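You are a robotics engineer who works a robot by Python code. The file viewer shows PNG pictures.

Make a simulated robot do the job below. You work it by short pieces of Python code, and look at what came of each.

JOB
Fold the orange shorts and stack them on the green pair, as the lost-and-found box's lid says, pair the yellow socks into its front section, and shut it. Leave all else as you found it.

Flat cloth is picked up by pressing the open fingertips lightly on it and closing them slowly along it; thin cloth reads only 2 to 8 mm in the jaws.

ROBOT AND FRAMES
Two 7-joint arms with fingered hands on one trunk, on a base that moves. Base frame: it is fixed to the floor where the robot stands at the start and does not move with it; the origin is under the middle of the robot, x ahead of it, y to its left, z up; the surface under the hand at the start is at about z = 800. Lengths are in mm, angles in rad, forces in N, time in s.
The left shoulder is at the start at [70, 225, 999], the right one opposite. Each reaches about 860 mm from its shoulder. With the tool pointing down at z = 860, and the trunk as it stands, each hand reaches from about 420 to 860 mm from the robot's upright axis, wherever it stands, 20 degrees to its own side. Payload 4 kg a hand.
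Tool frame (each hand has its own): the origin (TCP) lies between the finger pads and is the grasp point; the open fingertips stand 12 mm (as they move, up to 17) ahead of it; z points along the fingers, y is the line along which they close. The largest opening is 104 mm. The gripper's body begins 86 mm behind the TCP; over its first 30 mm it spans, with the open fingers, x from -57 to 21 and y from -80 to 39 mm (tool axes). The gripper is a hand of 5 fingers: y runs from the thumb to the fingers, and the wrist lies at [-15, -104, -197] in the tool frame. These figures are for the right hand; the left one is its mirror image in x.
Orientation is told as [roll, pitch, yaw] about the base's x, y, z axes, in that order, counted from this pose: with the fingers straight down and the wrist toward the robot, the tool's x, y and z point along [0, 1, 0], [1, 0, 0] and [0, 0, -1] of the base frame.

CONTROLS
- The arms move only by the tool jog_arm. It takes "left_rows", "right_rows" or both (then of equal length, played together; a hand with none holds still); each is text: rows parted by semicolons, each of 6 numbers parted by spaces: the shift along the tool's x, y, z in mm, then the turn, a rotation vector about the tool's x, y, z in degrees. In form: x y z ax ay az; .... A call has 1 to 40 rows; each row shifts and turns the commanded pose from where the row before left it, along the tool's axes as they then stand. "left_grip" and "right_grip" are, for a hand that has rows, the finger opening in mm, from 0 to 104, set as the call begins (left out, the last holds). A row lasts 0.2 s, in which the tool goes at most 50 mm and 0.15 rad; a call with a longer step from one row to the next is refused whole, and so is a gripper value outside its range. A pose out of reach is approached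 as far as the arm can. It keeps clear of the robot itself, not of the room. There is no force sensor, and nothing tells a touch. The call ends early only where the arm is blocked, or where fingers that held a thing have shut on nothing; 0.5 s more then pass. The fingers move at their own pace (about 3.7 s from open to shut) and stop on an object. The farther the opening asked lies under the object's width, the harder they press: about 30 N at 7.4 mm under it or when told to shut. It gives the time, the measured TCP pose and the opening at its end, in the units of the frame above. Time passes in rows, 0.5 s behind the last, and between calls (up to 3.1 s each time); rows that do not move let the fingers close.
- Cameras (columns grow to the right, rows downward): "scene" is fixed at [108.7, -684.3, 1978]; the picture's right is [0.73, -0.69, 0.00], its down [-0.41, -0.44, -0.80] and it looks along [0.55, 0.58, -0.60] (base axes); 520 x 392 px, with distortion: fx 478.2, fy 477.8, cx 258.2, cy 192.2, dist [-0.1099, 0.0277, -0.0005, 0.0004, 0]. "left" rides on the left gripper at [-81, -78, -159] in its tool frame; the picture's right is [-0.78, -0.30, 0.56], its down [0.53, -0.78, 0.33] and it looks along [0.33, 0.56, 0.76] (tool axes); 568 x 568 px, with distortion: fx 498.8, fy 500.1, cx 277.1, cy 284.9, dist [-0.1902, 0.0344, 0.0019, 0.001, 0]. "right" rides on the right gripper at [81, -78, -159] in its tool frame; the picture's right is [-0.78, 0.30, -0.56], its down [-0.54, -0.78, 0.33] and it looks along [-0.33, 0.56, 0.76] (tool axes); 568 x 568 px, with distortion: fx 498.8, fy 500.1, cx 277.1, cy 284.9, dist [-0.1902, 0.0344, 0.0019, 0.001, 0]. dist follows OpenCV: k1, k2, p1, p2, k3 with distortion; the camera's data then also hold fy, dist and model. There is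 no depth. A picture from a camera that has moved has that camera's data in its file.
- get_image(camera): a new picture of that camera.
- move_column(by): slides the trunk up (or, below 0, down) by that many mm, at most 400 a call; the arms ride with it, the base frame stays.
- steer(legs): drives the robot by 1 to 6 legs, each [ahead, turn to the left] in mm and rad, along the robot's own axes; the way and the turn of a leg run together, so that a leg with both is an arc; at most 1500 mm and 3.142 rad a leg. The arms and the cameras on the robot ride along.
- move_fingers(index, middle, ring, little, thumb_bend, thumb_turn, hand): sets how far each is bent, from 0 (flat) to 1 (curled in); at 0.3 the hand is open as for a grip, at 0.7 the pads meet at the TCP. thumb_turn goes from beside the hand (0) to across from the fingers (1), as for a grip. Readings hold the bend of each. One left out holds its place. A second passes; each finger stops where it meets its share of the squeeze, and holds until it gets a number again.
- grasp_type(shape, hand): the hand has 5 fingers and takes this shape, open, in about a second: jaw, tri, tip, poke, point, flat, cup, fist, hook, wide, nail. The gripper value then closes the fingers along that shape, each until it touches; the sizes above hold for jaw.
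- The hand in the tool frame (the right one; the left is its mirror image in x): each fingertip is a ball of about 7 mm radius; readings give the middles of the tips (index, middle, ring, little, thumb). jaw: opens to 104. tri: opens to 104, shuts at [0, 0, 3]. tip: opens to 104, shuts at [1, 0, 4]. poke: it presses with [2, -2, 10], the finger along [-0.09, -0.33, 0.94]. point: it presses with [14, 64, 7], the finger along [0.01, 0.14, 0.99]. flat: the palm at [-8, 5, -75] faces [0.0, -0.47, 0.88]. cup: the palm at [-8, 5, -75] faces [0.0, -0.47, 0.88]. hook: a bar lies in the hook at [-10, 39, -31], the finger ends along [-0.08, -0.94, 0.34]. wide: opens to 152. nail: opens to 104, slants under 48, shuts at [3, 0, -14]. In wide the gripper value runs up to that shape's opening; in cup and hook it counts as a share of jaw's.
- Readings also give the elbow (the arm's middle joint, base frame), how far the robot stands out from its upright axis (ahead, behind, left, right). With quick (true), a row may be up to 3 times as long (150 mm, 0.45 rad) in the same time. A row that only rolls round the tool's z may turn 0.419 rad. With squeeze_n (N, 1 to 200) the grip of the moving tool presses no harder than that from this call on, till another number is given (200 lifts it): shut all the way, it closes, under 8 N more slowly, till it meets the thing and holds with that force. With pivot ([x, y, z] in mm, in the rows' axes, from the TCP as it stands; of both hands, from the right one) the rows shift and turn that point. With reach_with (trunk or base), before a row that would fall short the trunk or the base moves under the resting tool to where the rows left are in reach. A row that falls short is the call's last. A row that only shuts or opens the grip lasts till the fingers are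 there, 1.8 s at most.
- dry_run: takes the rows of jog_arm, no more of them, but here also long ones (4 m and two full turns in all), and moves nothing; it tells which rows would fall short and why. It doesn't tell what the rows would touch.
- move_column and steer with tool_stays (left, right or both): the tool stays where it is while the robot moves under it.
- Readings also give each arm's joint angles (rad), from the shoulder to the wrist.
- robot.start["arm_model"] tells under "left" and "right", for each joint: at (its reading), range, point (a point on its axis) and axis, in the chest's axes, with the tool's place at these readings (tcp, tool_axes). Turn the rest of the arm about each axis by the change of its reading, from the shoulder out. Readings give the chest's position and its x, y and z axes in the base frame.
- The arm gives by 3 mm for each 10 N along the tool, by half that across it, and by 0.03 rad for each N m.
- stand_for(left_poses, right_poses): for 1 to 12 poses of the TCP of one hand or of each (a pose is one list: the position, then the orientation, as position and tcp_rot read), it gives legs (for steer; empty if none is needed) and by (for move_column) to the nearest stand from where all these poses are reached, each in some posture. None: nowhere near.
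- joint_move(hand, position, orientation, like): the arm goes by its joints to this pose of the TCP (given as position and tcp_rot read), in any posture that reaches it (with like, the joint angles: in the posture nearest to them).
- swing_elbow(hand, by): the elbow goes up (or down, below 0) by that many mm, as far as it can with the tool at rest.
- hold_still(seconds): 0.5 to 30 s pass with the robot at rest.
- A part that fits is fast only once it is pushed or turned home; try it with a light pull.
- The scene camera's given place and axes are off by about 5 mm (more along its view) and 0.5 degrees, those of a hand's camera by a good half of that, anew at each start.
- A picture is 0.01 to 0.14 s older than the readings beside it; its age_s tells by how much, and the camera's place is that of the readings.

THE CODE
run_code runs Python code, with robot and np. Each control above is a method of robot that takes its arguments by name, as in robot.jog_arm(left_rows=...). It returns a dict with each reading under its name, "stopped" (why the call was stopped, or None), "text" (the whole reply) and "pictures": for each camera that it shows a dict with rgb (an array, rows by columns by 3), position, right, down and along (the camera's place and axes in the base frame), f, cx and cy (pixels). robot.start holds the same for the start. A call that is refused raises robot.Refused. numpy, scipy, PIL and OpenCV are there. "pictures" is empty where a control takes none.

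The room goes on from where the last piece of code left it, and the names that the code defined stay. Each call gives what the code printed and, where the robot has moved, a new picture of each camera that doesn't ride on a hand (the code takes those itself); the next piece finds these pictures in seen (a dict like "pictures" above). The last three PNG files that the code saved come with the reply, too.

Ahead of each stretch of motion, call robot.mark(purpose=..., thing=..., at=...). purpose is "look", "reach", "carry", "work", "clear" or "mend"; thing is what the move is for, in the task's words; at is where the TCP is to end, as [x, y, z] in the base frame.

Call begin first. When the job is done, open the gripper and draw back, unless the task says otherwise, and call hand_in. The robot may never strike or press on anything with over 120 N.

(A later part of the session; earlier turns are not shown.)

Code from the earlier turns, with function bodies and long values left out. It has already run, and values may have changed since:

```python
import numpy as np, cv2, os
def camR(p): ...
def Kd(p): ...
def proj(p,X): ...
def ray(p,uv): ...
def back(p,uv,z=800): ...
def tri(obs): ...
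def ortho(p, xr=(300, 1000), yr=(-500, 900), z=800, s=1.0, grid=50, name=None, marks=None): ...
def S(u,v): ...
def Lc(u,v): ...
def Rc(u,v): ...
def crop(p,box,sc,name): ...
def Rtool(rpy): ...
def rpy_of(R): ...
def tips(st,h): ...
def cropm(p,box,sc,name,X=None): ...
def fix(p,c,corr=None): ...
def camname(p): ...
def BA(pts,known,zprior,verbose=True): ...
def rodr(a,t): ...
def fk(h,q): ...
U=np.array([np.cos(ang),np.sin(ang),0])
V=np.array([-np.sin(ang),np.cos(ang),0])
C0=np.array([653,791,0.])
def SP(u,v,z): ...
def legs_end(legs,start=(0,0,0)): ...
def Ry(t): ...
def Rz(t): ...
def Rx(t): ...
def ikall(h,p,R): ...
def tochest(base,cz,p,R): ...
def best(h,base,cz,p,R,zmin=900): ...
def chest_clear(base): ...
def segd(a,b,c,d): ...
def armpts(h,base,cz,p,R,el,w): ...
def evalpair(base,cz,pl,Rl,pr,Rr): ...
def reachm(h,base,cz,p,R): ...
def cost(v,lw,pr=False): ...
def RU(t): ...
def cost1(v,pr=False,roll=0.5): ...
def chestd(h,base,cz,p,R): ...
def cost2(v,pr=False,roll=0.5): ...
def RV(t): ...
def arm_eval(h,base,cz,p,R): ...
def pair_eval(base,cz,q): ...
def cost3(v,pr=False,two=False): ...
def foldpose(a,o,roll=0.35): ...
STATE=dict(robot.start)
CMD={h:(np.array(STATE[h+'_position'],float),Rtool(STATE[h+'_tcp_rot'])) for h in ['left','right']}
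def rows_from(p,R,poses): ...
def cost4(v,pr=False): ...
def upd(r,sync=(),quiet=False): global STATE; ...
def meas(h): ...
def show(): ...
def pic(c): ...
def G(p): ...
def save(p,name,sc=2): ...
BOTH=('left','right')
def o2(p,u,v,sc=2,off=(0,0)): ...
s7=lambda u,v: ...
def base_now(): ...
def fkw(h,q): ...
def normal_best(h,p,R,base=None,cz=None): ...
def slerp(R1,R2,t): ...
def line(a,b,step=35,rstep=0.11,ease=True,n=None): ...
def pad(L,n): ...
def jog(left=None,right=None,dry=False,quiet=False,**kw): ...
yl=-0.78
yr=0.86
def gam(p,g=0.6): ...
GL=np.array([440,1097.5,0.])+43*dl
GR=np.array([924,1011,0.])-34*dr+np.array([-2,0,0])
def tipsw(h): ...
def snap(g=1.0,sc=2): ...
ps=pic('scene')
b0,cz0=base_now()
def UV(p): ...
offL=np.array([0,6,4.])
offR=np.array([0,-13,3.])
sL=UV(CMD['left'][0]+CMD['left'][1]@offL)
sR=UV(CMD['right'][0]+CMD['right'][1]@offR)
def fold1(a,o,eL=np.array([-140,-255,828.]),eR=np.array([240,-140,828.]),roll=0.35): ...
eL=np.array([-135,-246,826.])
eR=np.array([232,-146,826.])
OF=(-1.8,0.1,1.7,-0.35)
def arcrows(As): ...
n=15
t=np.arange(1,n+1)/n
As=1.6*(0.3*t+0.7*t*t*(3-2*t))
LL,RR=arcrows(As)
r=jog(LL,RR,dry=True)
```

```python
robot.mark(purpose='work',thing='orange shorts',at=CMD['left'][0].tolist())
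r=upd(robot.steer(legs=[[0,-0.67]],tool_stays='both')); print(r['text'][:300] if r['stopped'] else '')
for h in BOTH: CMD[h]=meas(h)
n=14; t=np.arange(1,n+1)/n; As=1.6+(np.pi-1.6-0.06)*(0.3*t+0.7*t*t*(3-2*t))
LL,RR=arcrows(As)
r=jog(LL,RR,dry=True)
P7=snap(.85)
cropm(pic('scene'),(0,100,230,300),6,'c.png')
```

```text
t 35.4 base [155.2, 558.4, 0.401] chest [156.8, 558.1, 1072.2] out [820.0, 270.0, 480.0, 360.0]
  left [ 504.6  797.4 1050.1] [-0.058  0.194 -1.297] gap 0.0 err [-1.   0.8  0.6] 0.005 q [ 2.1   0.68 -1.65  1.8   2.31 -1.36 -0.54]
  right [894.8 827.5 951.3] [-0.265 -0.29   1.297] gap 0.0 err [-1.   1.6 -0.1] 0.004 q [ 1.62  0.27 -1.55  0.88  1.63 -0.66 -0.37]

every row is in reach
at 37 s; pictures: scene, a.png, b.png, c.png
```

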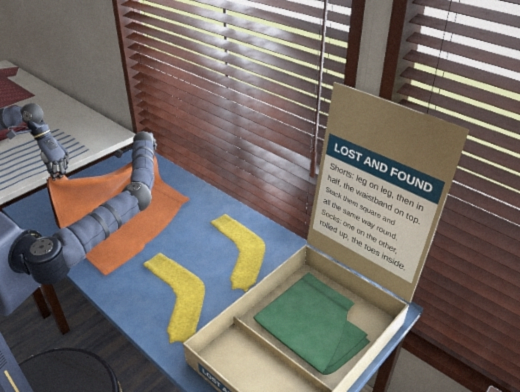

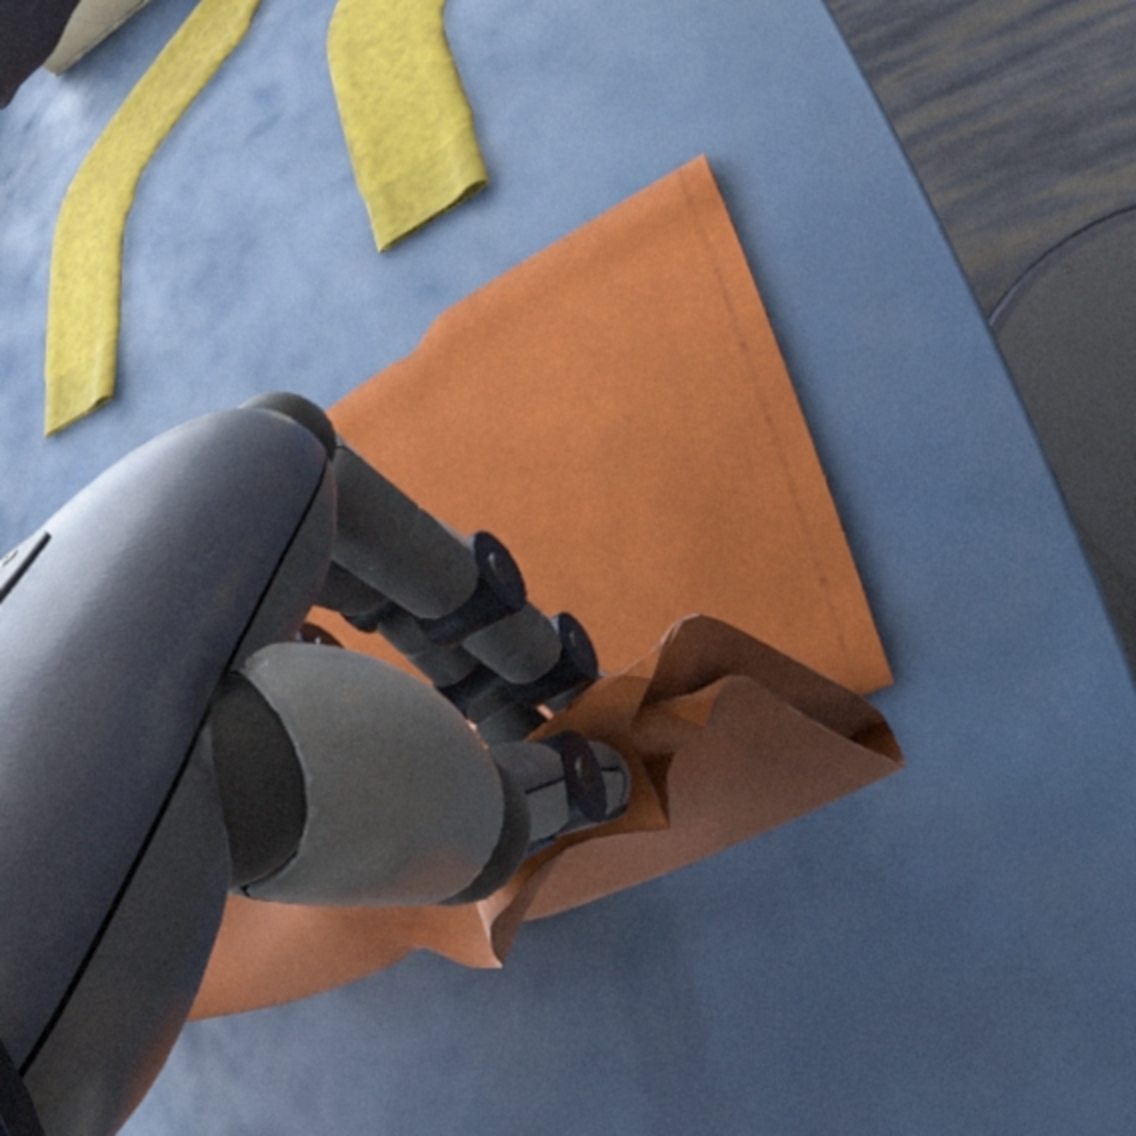

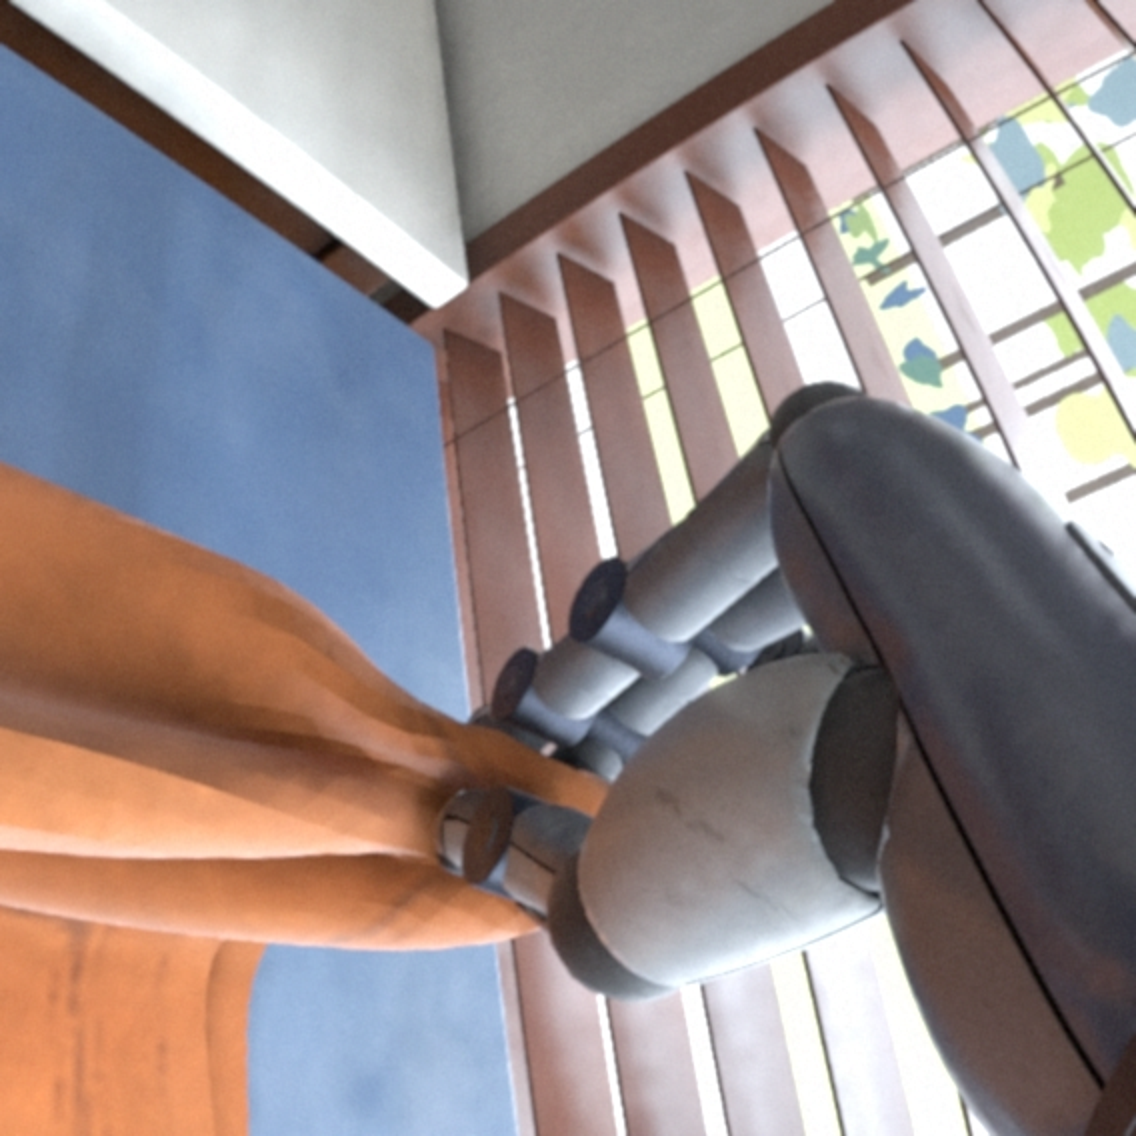

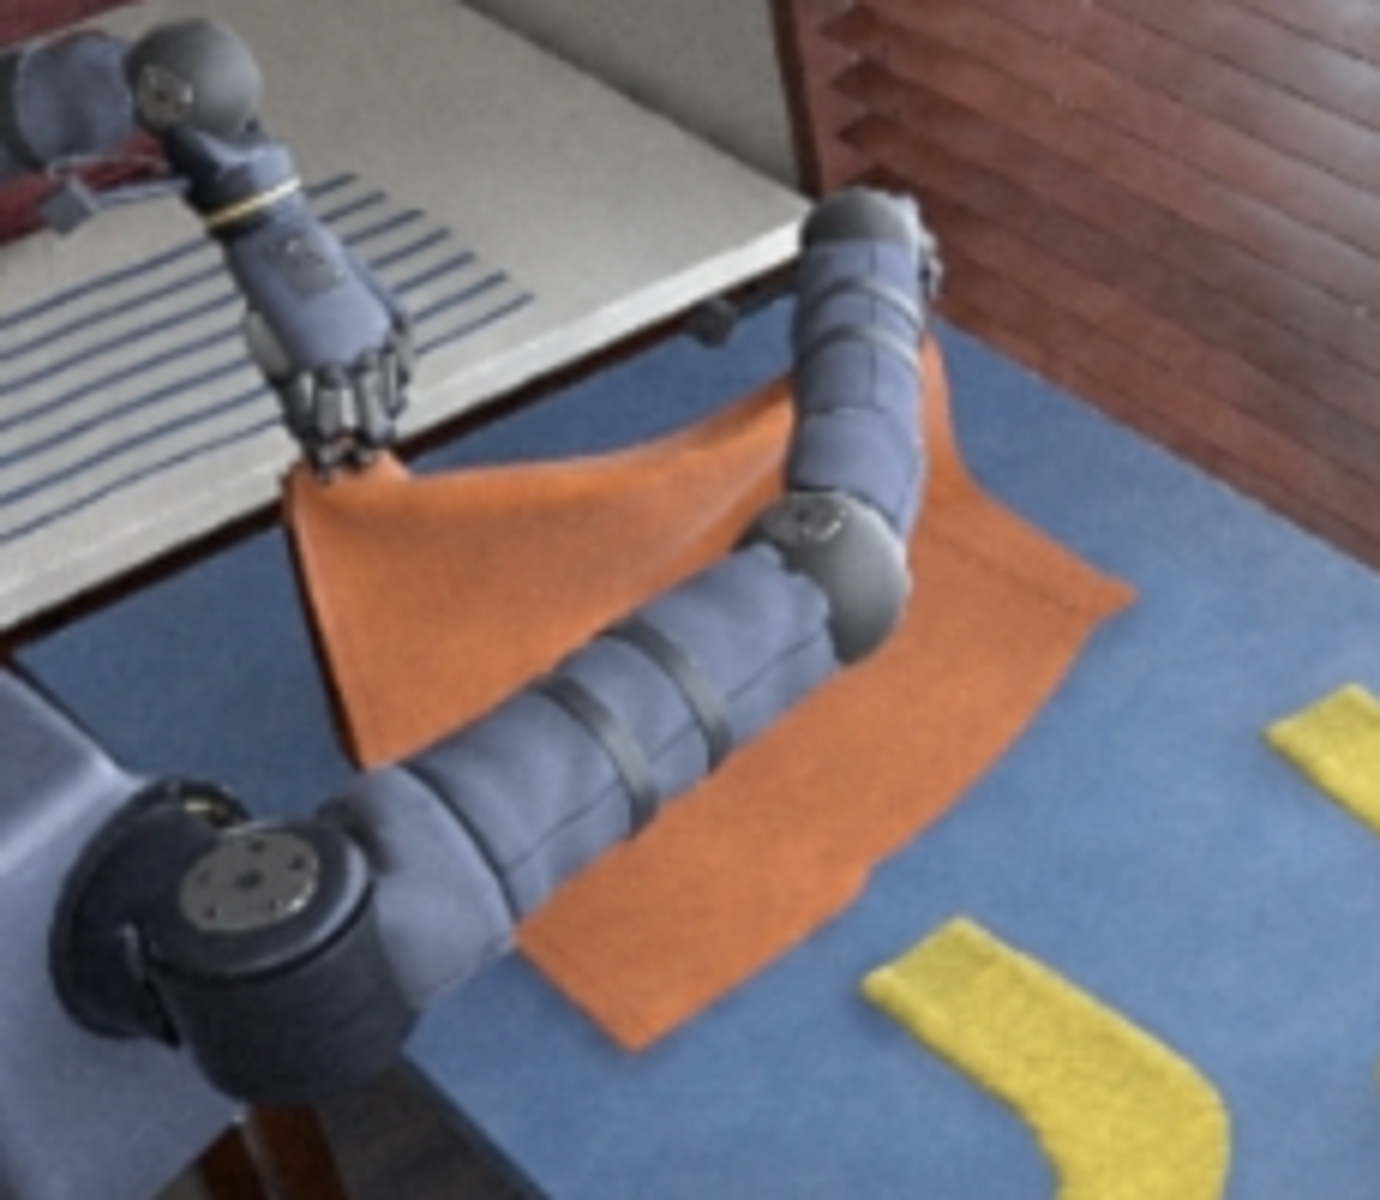

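```python
robot.mark(purpose='work',thing='orange shorts',at=LL[-1][0].tolist())
jog(LL,RR); P8=snap(.85)
cropm(pic('scene'),(0,100,230,300),6,'c.png')
```

```text
t 40.0 base [155.1, 558.4, 0.401] chest [156.9, 558.0, 1071.6] out [770.0, 270.0, 310.0, 490.0]
  left [538.4 540.3 844.8] [-0.192  0.304 -1.789] gap 0.0 err [-0.1 -0.  -0.4] 0.005 q [ 1.6  -0.17 -1.64  1.4   1.94 -1.32 -0.58]
  right [893.1 674.2 840.8] [-0.361 -0.335  1.681] gap 0.0 err [ 0.1 -0.1  0.3] 0.006 q [ 1.25  0.66 -1.23  1.09  2.03 -0.76 -1.3 ]
EXTRA ["left joints allow a turn about the tool's z of: [0.524, -1.396]", "right joints allow a turn about the tool's z of: [0.349, -0.873]"]
at 40 s; pictures: scene, a.png, b.png, c.png
```

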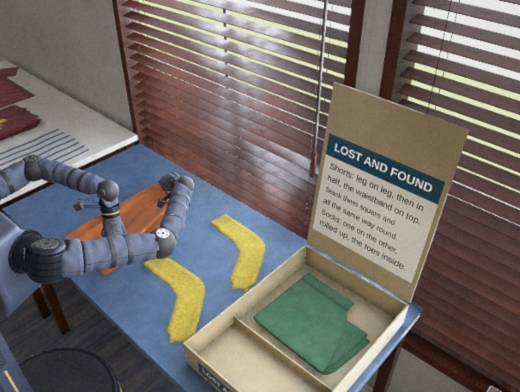

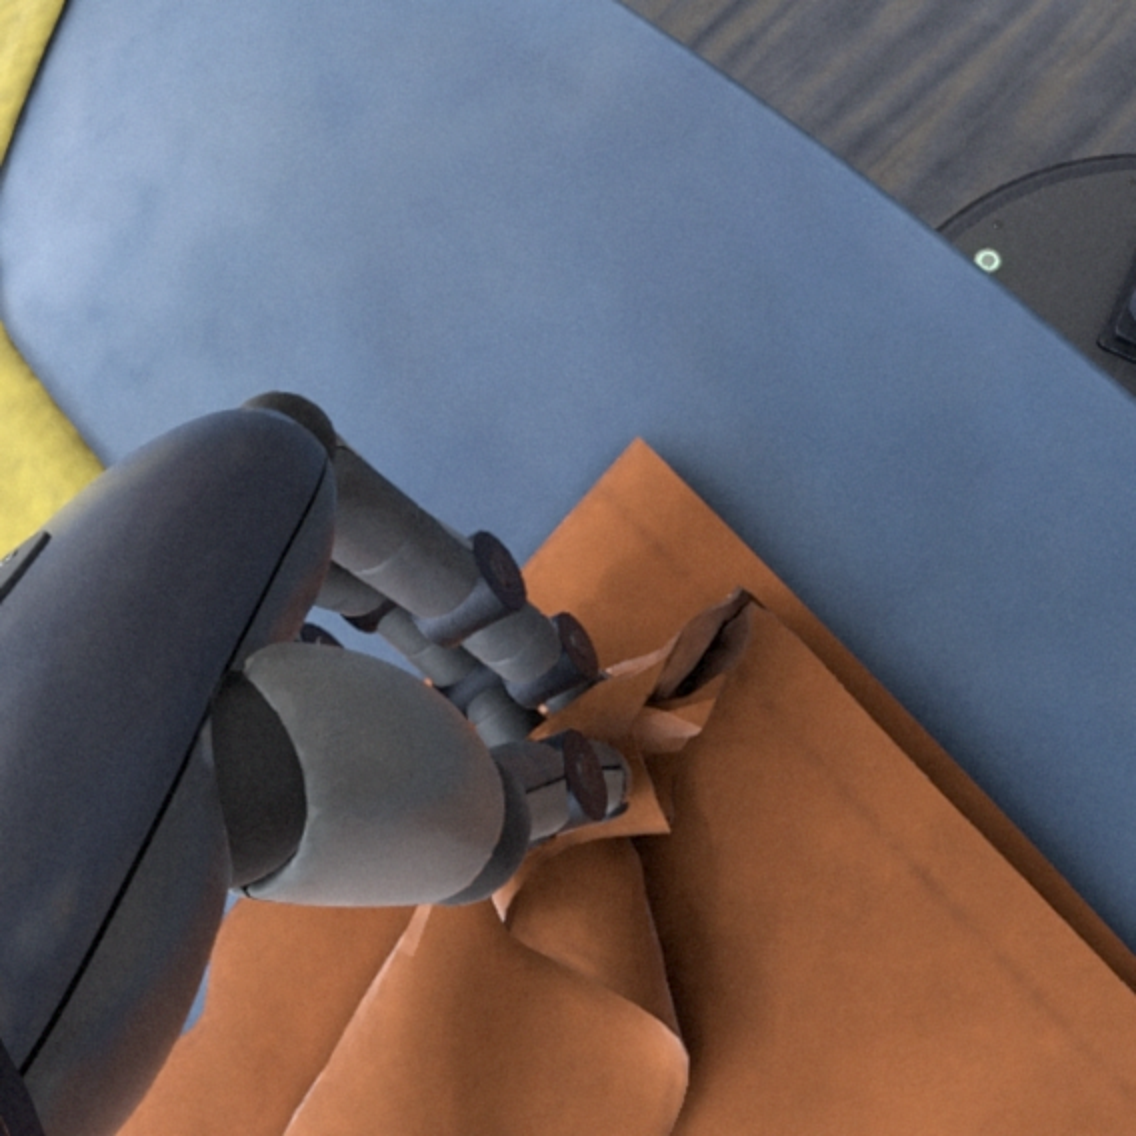

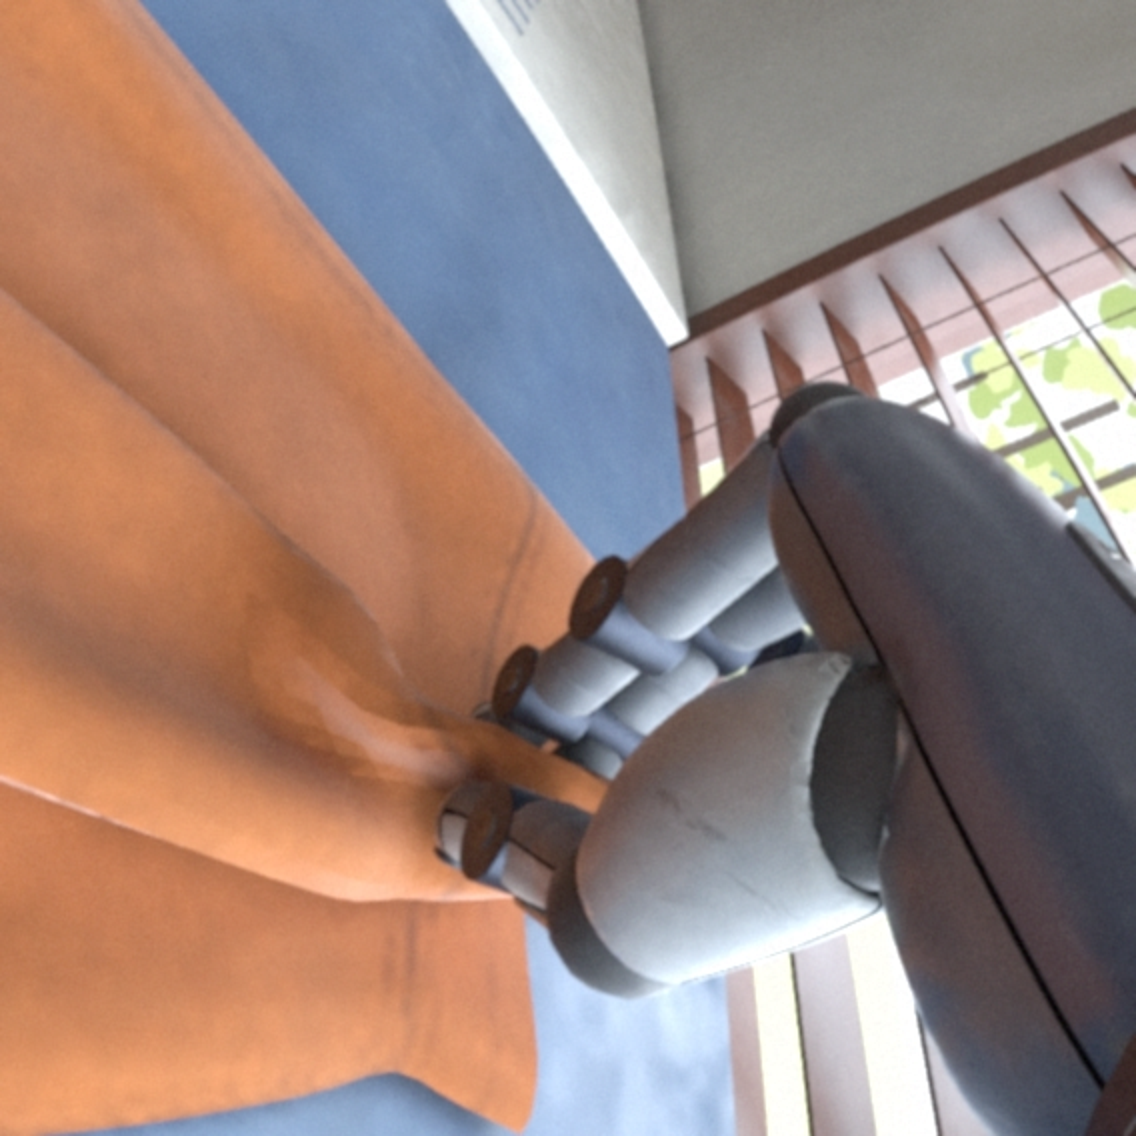

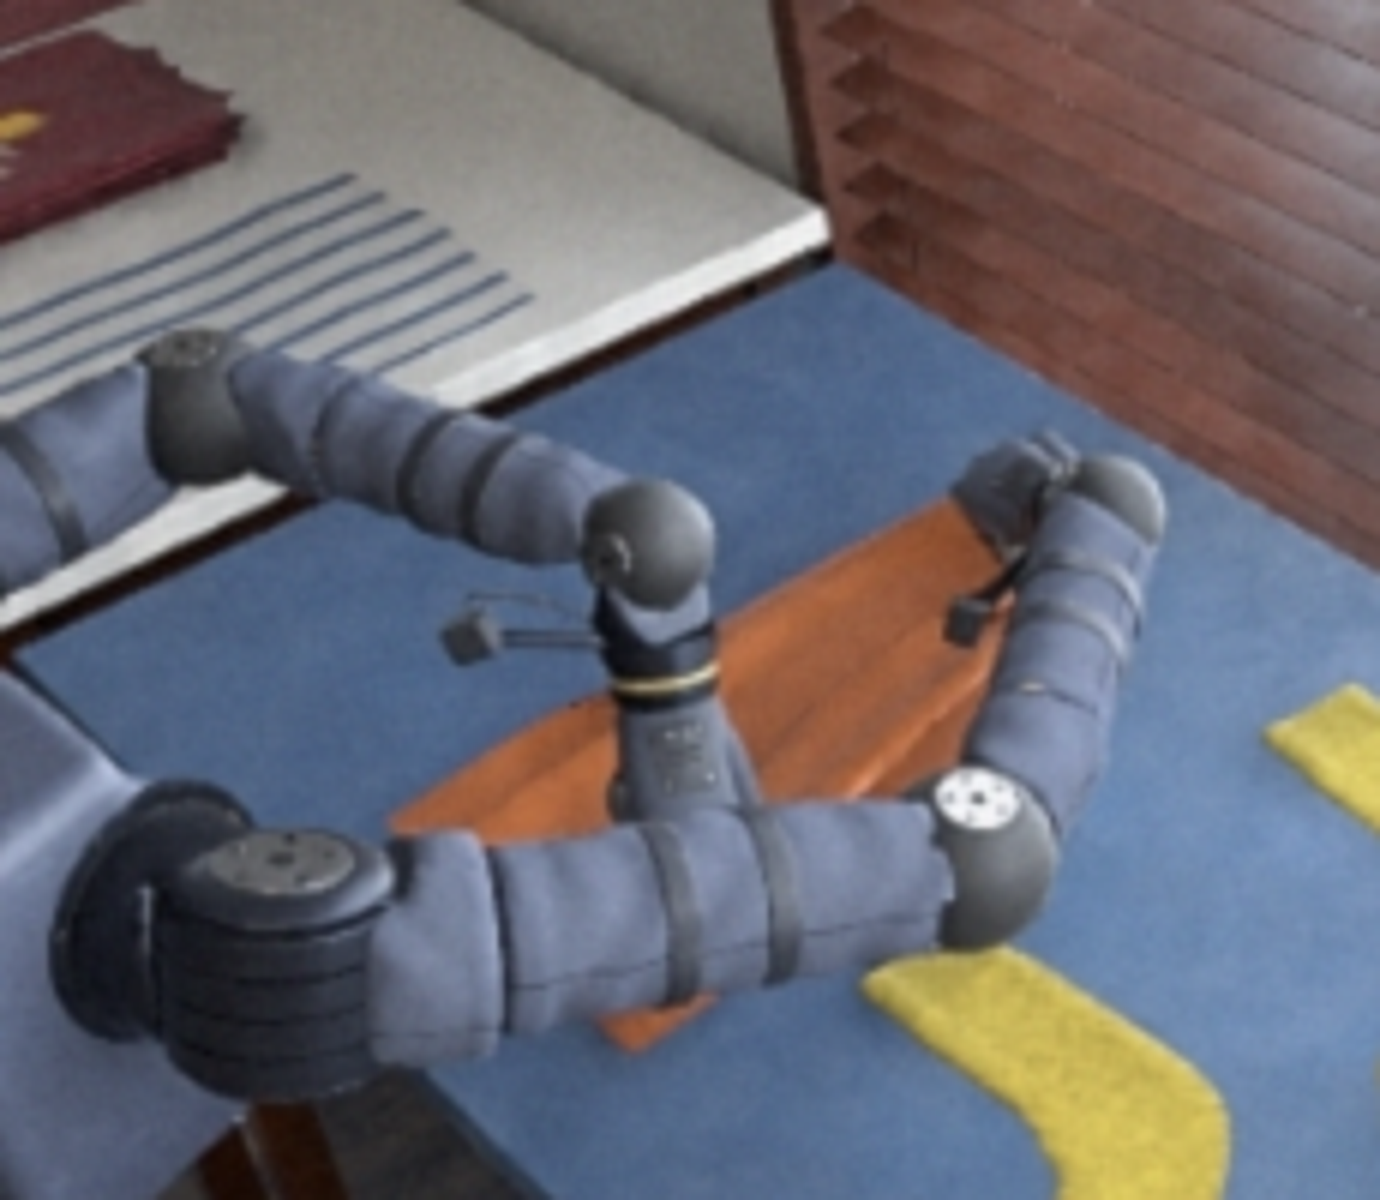

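```python
ps=pic('scene')
mk=[CMD['left'][0],CMD['right'][0]]
ortho(G(ps),xr=(400,1000),yr=(400,900),name='a.png',s=1.8,z=812,marks=mk)
ortho(gam(G(P8['left']),.8),xr=(400,1000),yr=(400,900),name='b.png',s=1.8,z=812,marks=mk)
ortho(gam(G(P8['right']),1.1),xr=(400,1000),yr=(400,900),name='c.png',s=1.8,z=812,marks=mk)
```

```text
at 40 s; pictures: a.png, b.png, c.png
```

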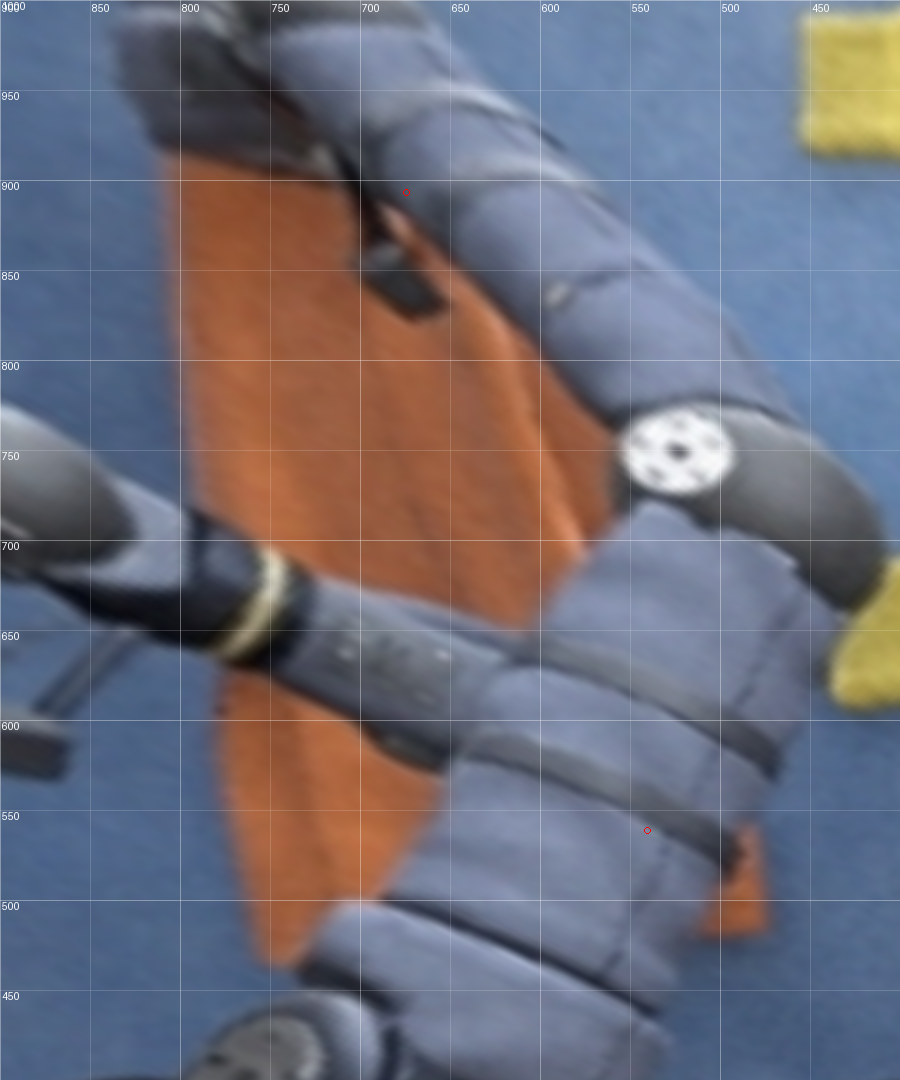

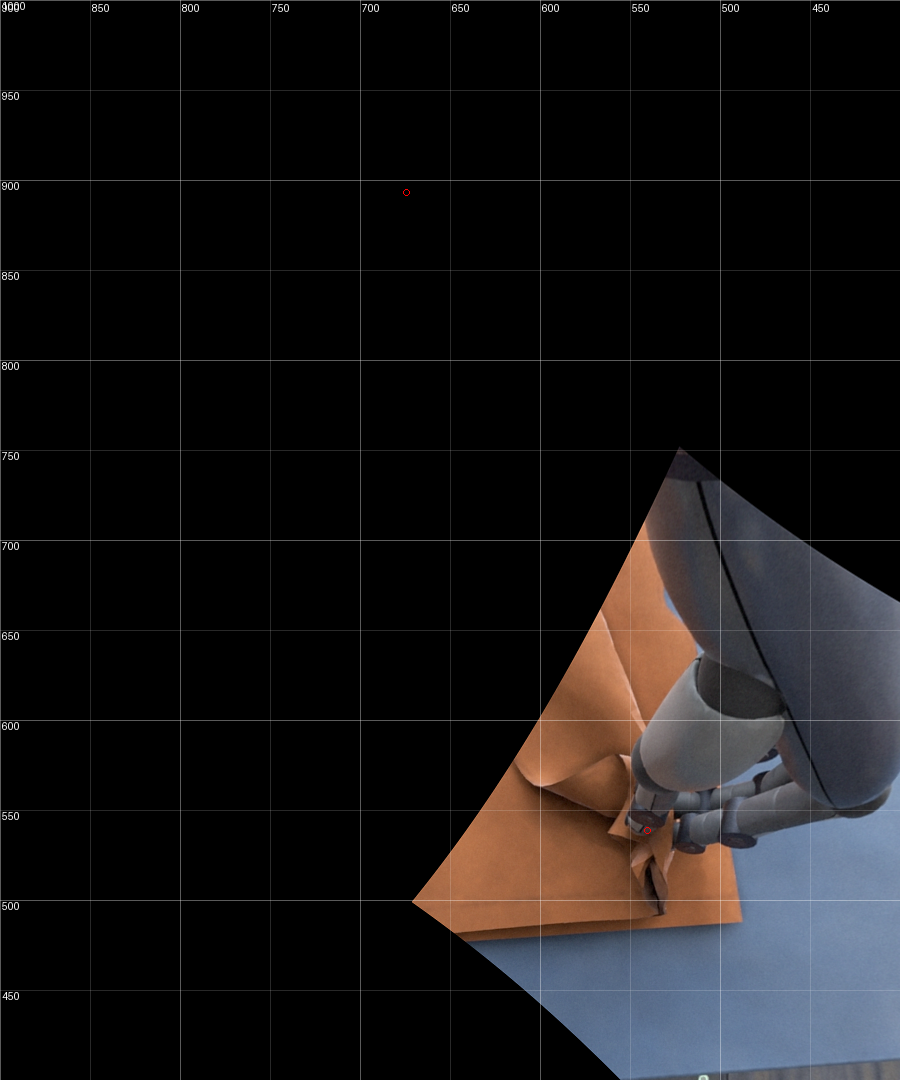

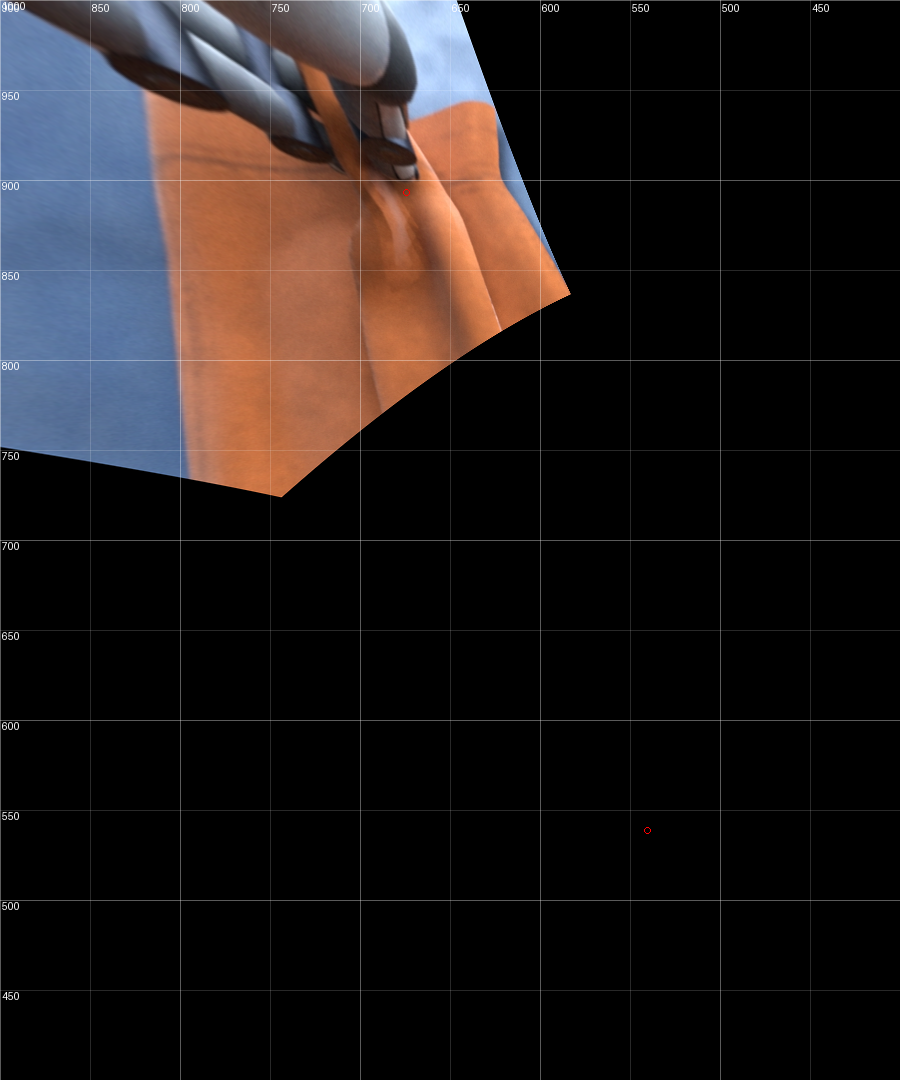

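```python
pl,Rl=CMD['left']; pr,Rr=CMD['right']
outL=np.array([-0.12,-0.99,0]); outR=np.array([0.3,-0.95,0])
Rl2=RU(-0.05)@Rtool([0,0,-1.68]); Rr2=RU(0.0)@RV(-0.15)@Rtool([0,0,1.65])
a1=(np.array([pl[0]+4,pl[1]-2,829]),Rl2); b1=(np.array([pr[0]-4,pr[1]-4,830]),Rr2)
a2=(a1[0]+outL*78+[0,0,-2],Rl2); b2=(b1[0]+outR*78,Rr2)
a3=(a2[0]+[25,0,110],Rtool([0,0,-1.35])); b3=(b2[0]+[-45,-10,110],RV(-0.1)@Rtool([0,0,1.3]))
LL=[CMD['left']]*2+line(CMD['left'],a1,n=5)+line(a1,a2,n=6,ease=False)+line(a2,a3,n=5)
RR=[CMD['right']]*2+line(CMD['right'],b1,n=5)+line(b1,b2,n=6,ease=False)+line(b2,b3,n=5)
r=jog(LL,RR,dry=True)
b,cz=base_now()
for i in [6,12,17]: print(np.round(pair_eval(b,cz,[*LL[i],*RR[i]]),2))
```

```text
every row is in reach
[0.49 0.16 0.68 0.58]
[0.29 0.13 0.45 0.33]
[0.28 0.6  0.4  0.24]
at 40 s; pictures: scene
```

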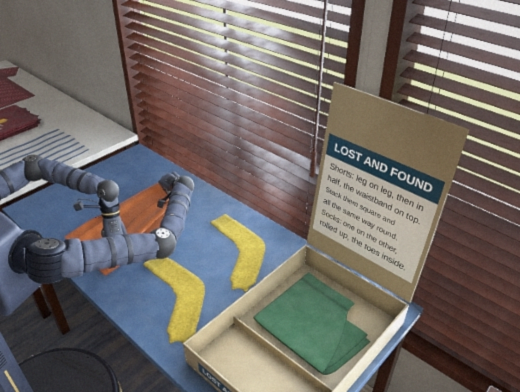

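```python
robot.mark(purpose='clear',thing='orange shorts',at=a1[0].tolist())
jog(LL[:7]+[LL[6]],RR[:7]+[RR[6]],left_grip=46,right_grip=46); P9=snap(.85)
```

```text
t 42.8 base [155.1, 558.4, 0.401] chest [156.9, 557.6, 1072.1] out [780.0, 270.0, 310.0, 420.0]
  left [542.6 538.3 829.7] [ 0.009 -0.047 -1.681] gap 46.7 err [ 0.1 -0.   0.7] 0.002 q [ 1.44  0.09 -1.59  1.67  1.82 -0.96 -0.62]
  right [889.2 670.3 830. ] [-0.152 -0.002  1.648] gap 44.9 err [0.2 0.  0. ] 0.004 q [ 1.44  0.47 -1.41  0.8   1.89 -1.08 -1.1 ]
EXTRA ["left joints allow a turn about the tool's z of: [1.396, -2.618]", "right joints allow a turn about the tool's z of: [2.793, -0.175]"]
at 43 s; pictures: scene, a.png, b.png
```

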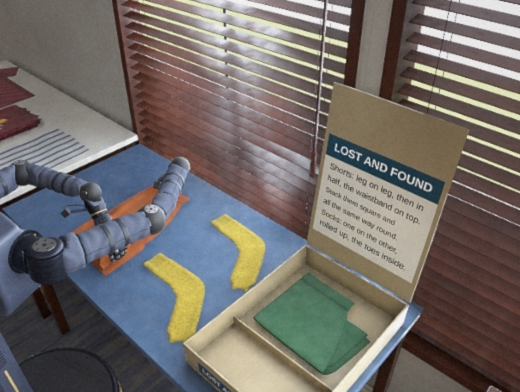

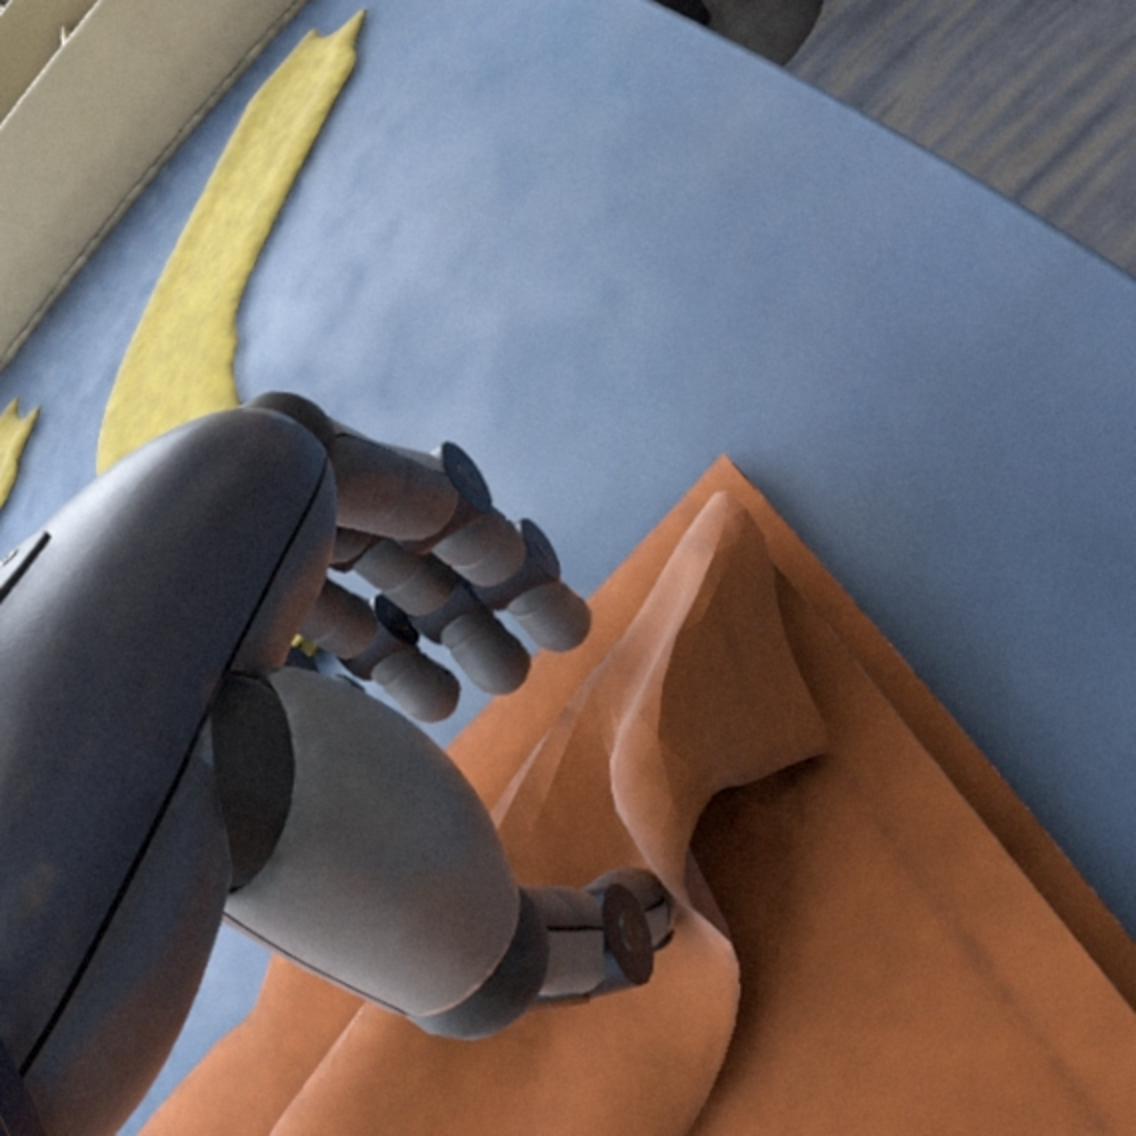

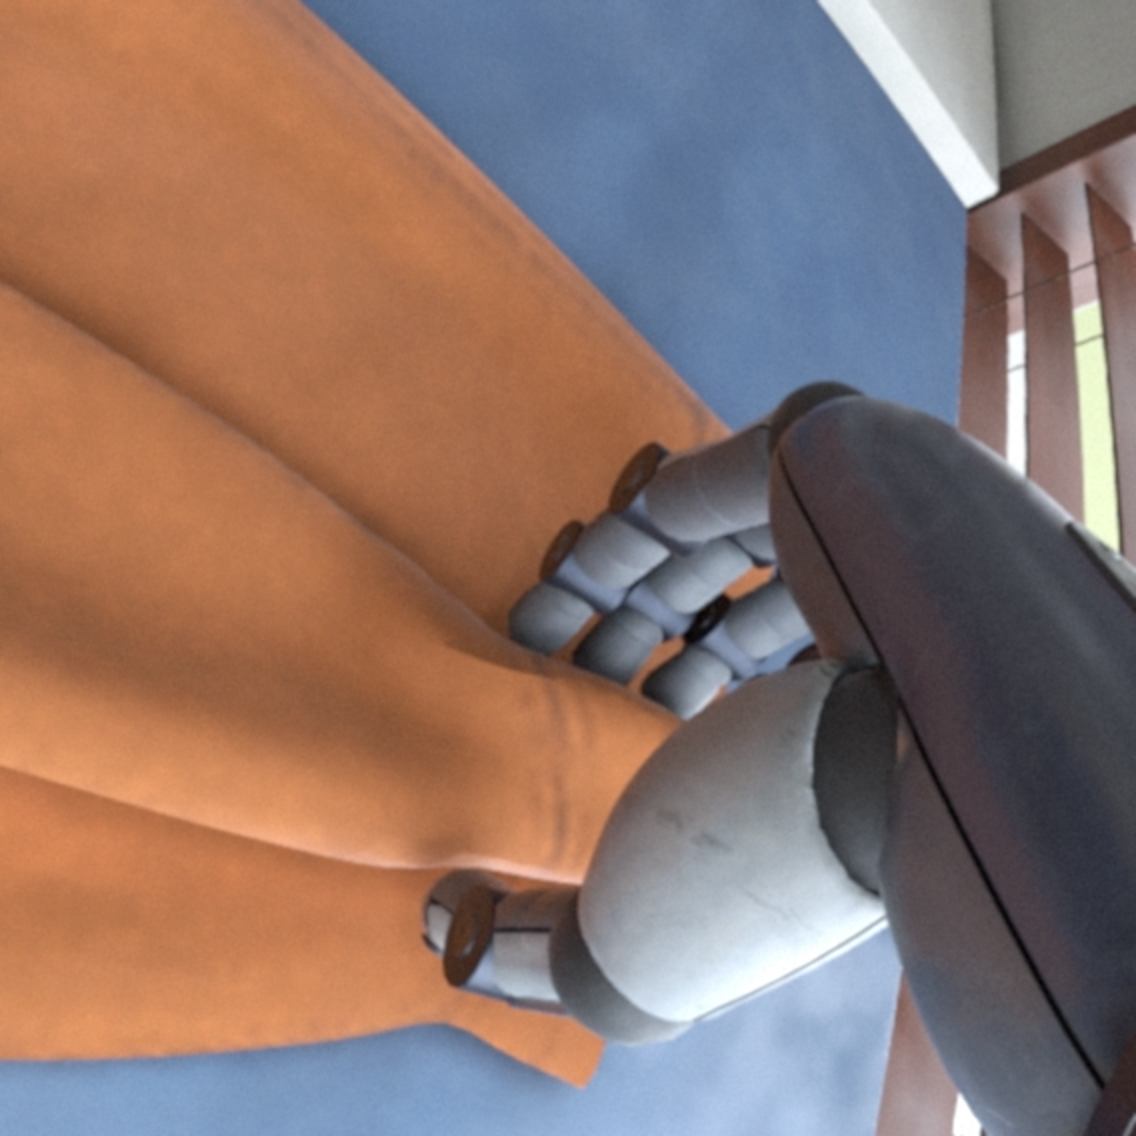

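```python
robot.mark(purpose='work',thing='orange shorts',at=a2[0].tolist())
jog(line(a1,a2,n=7),line(b1,b2,n=7)); P10=snap(.85)
cropm(pic('scene'),(0,100,230,300),6,'c.png')
```

```text
t 44.6 base [155.1, 558.4, 0.401] chest [156.8, 558.0, 1072.8] out [770.0, 270.0, 310.0, 460.0]
  left [532.6 461.4 826.8] [ 0.007 -0.045 -1.681] gap 46.8 err [-0.6  0.3 -0.2] 0.005 q [ 1.44 -0.11 -1.61  1.57  1.74 -0.92 -0.5 ]
  right [912.8 596.6 829.8] [-0.154 -0.003  1.648] gap 45.0 err [ 0.4  0.4 -0.2] 0.006 q [ 1.42  0.57 -1.37  0.76  1.94 -1.15 -1.25]
EXTRA ["left joints allow a turn about the tool's z of: [0.698, -1.745]", "right joints allow a turn about the tool's z of: [2.967, -0.175]"]
at 45 s; pictures: scene, a.png, b.png, c.png
```

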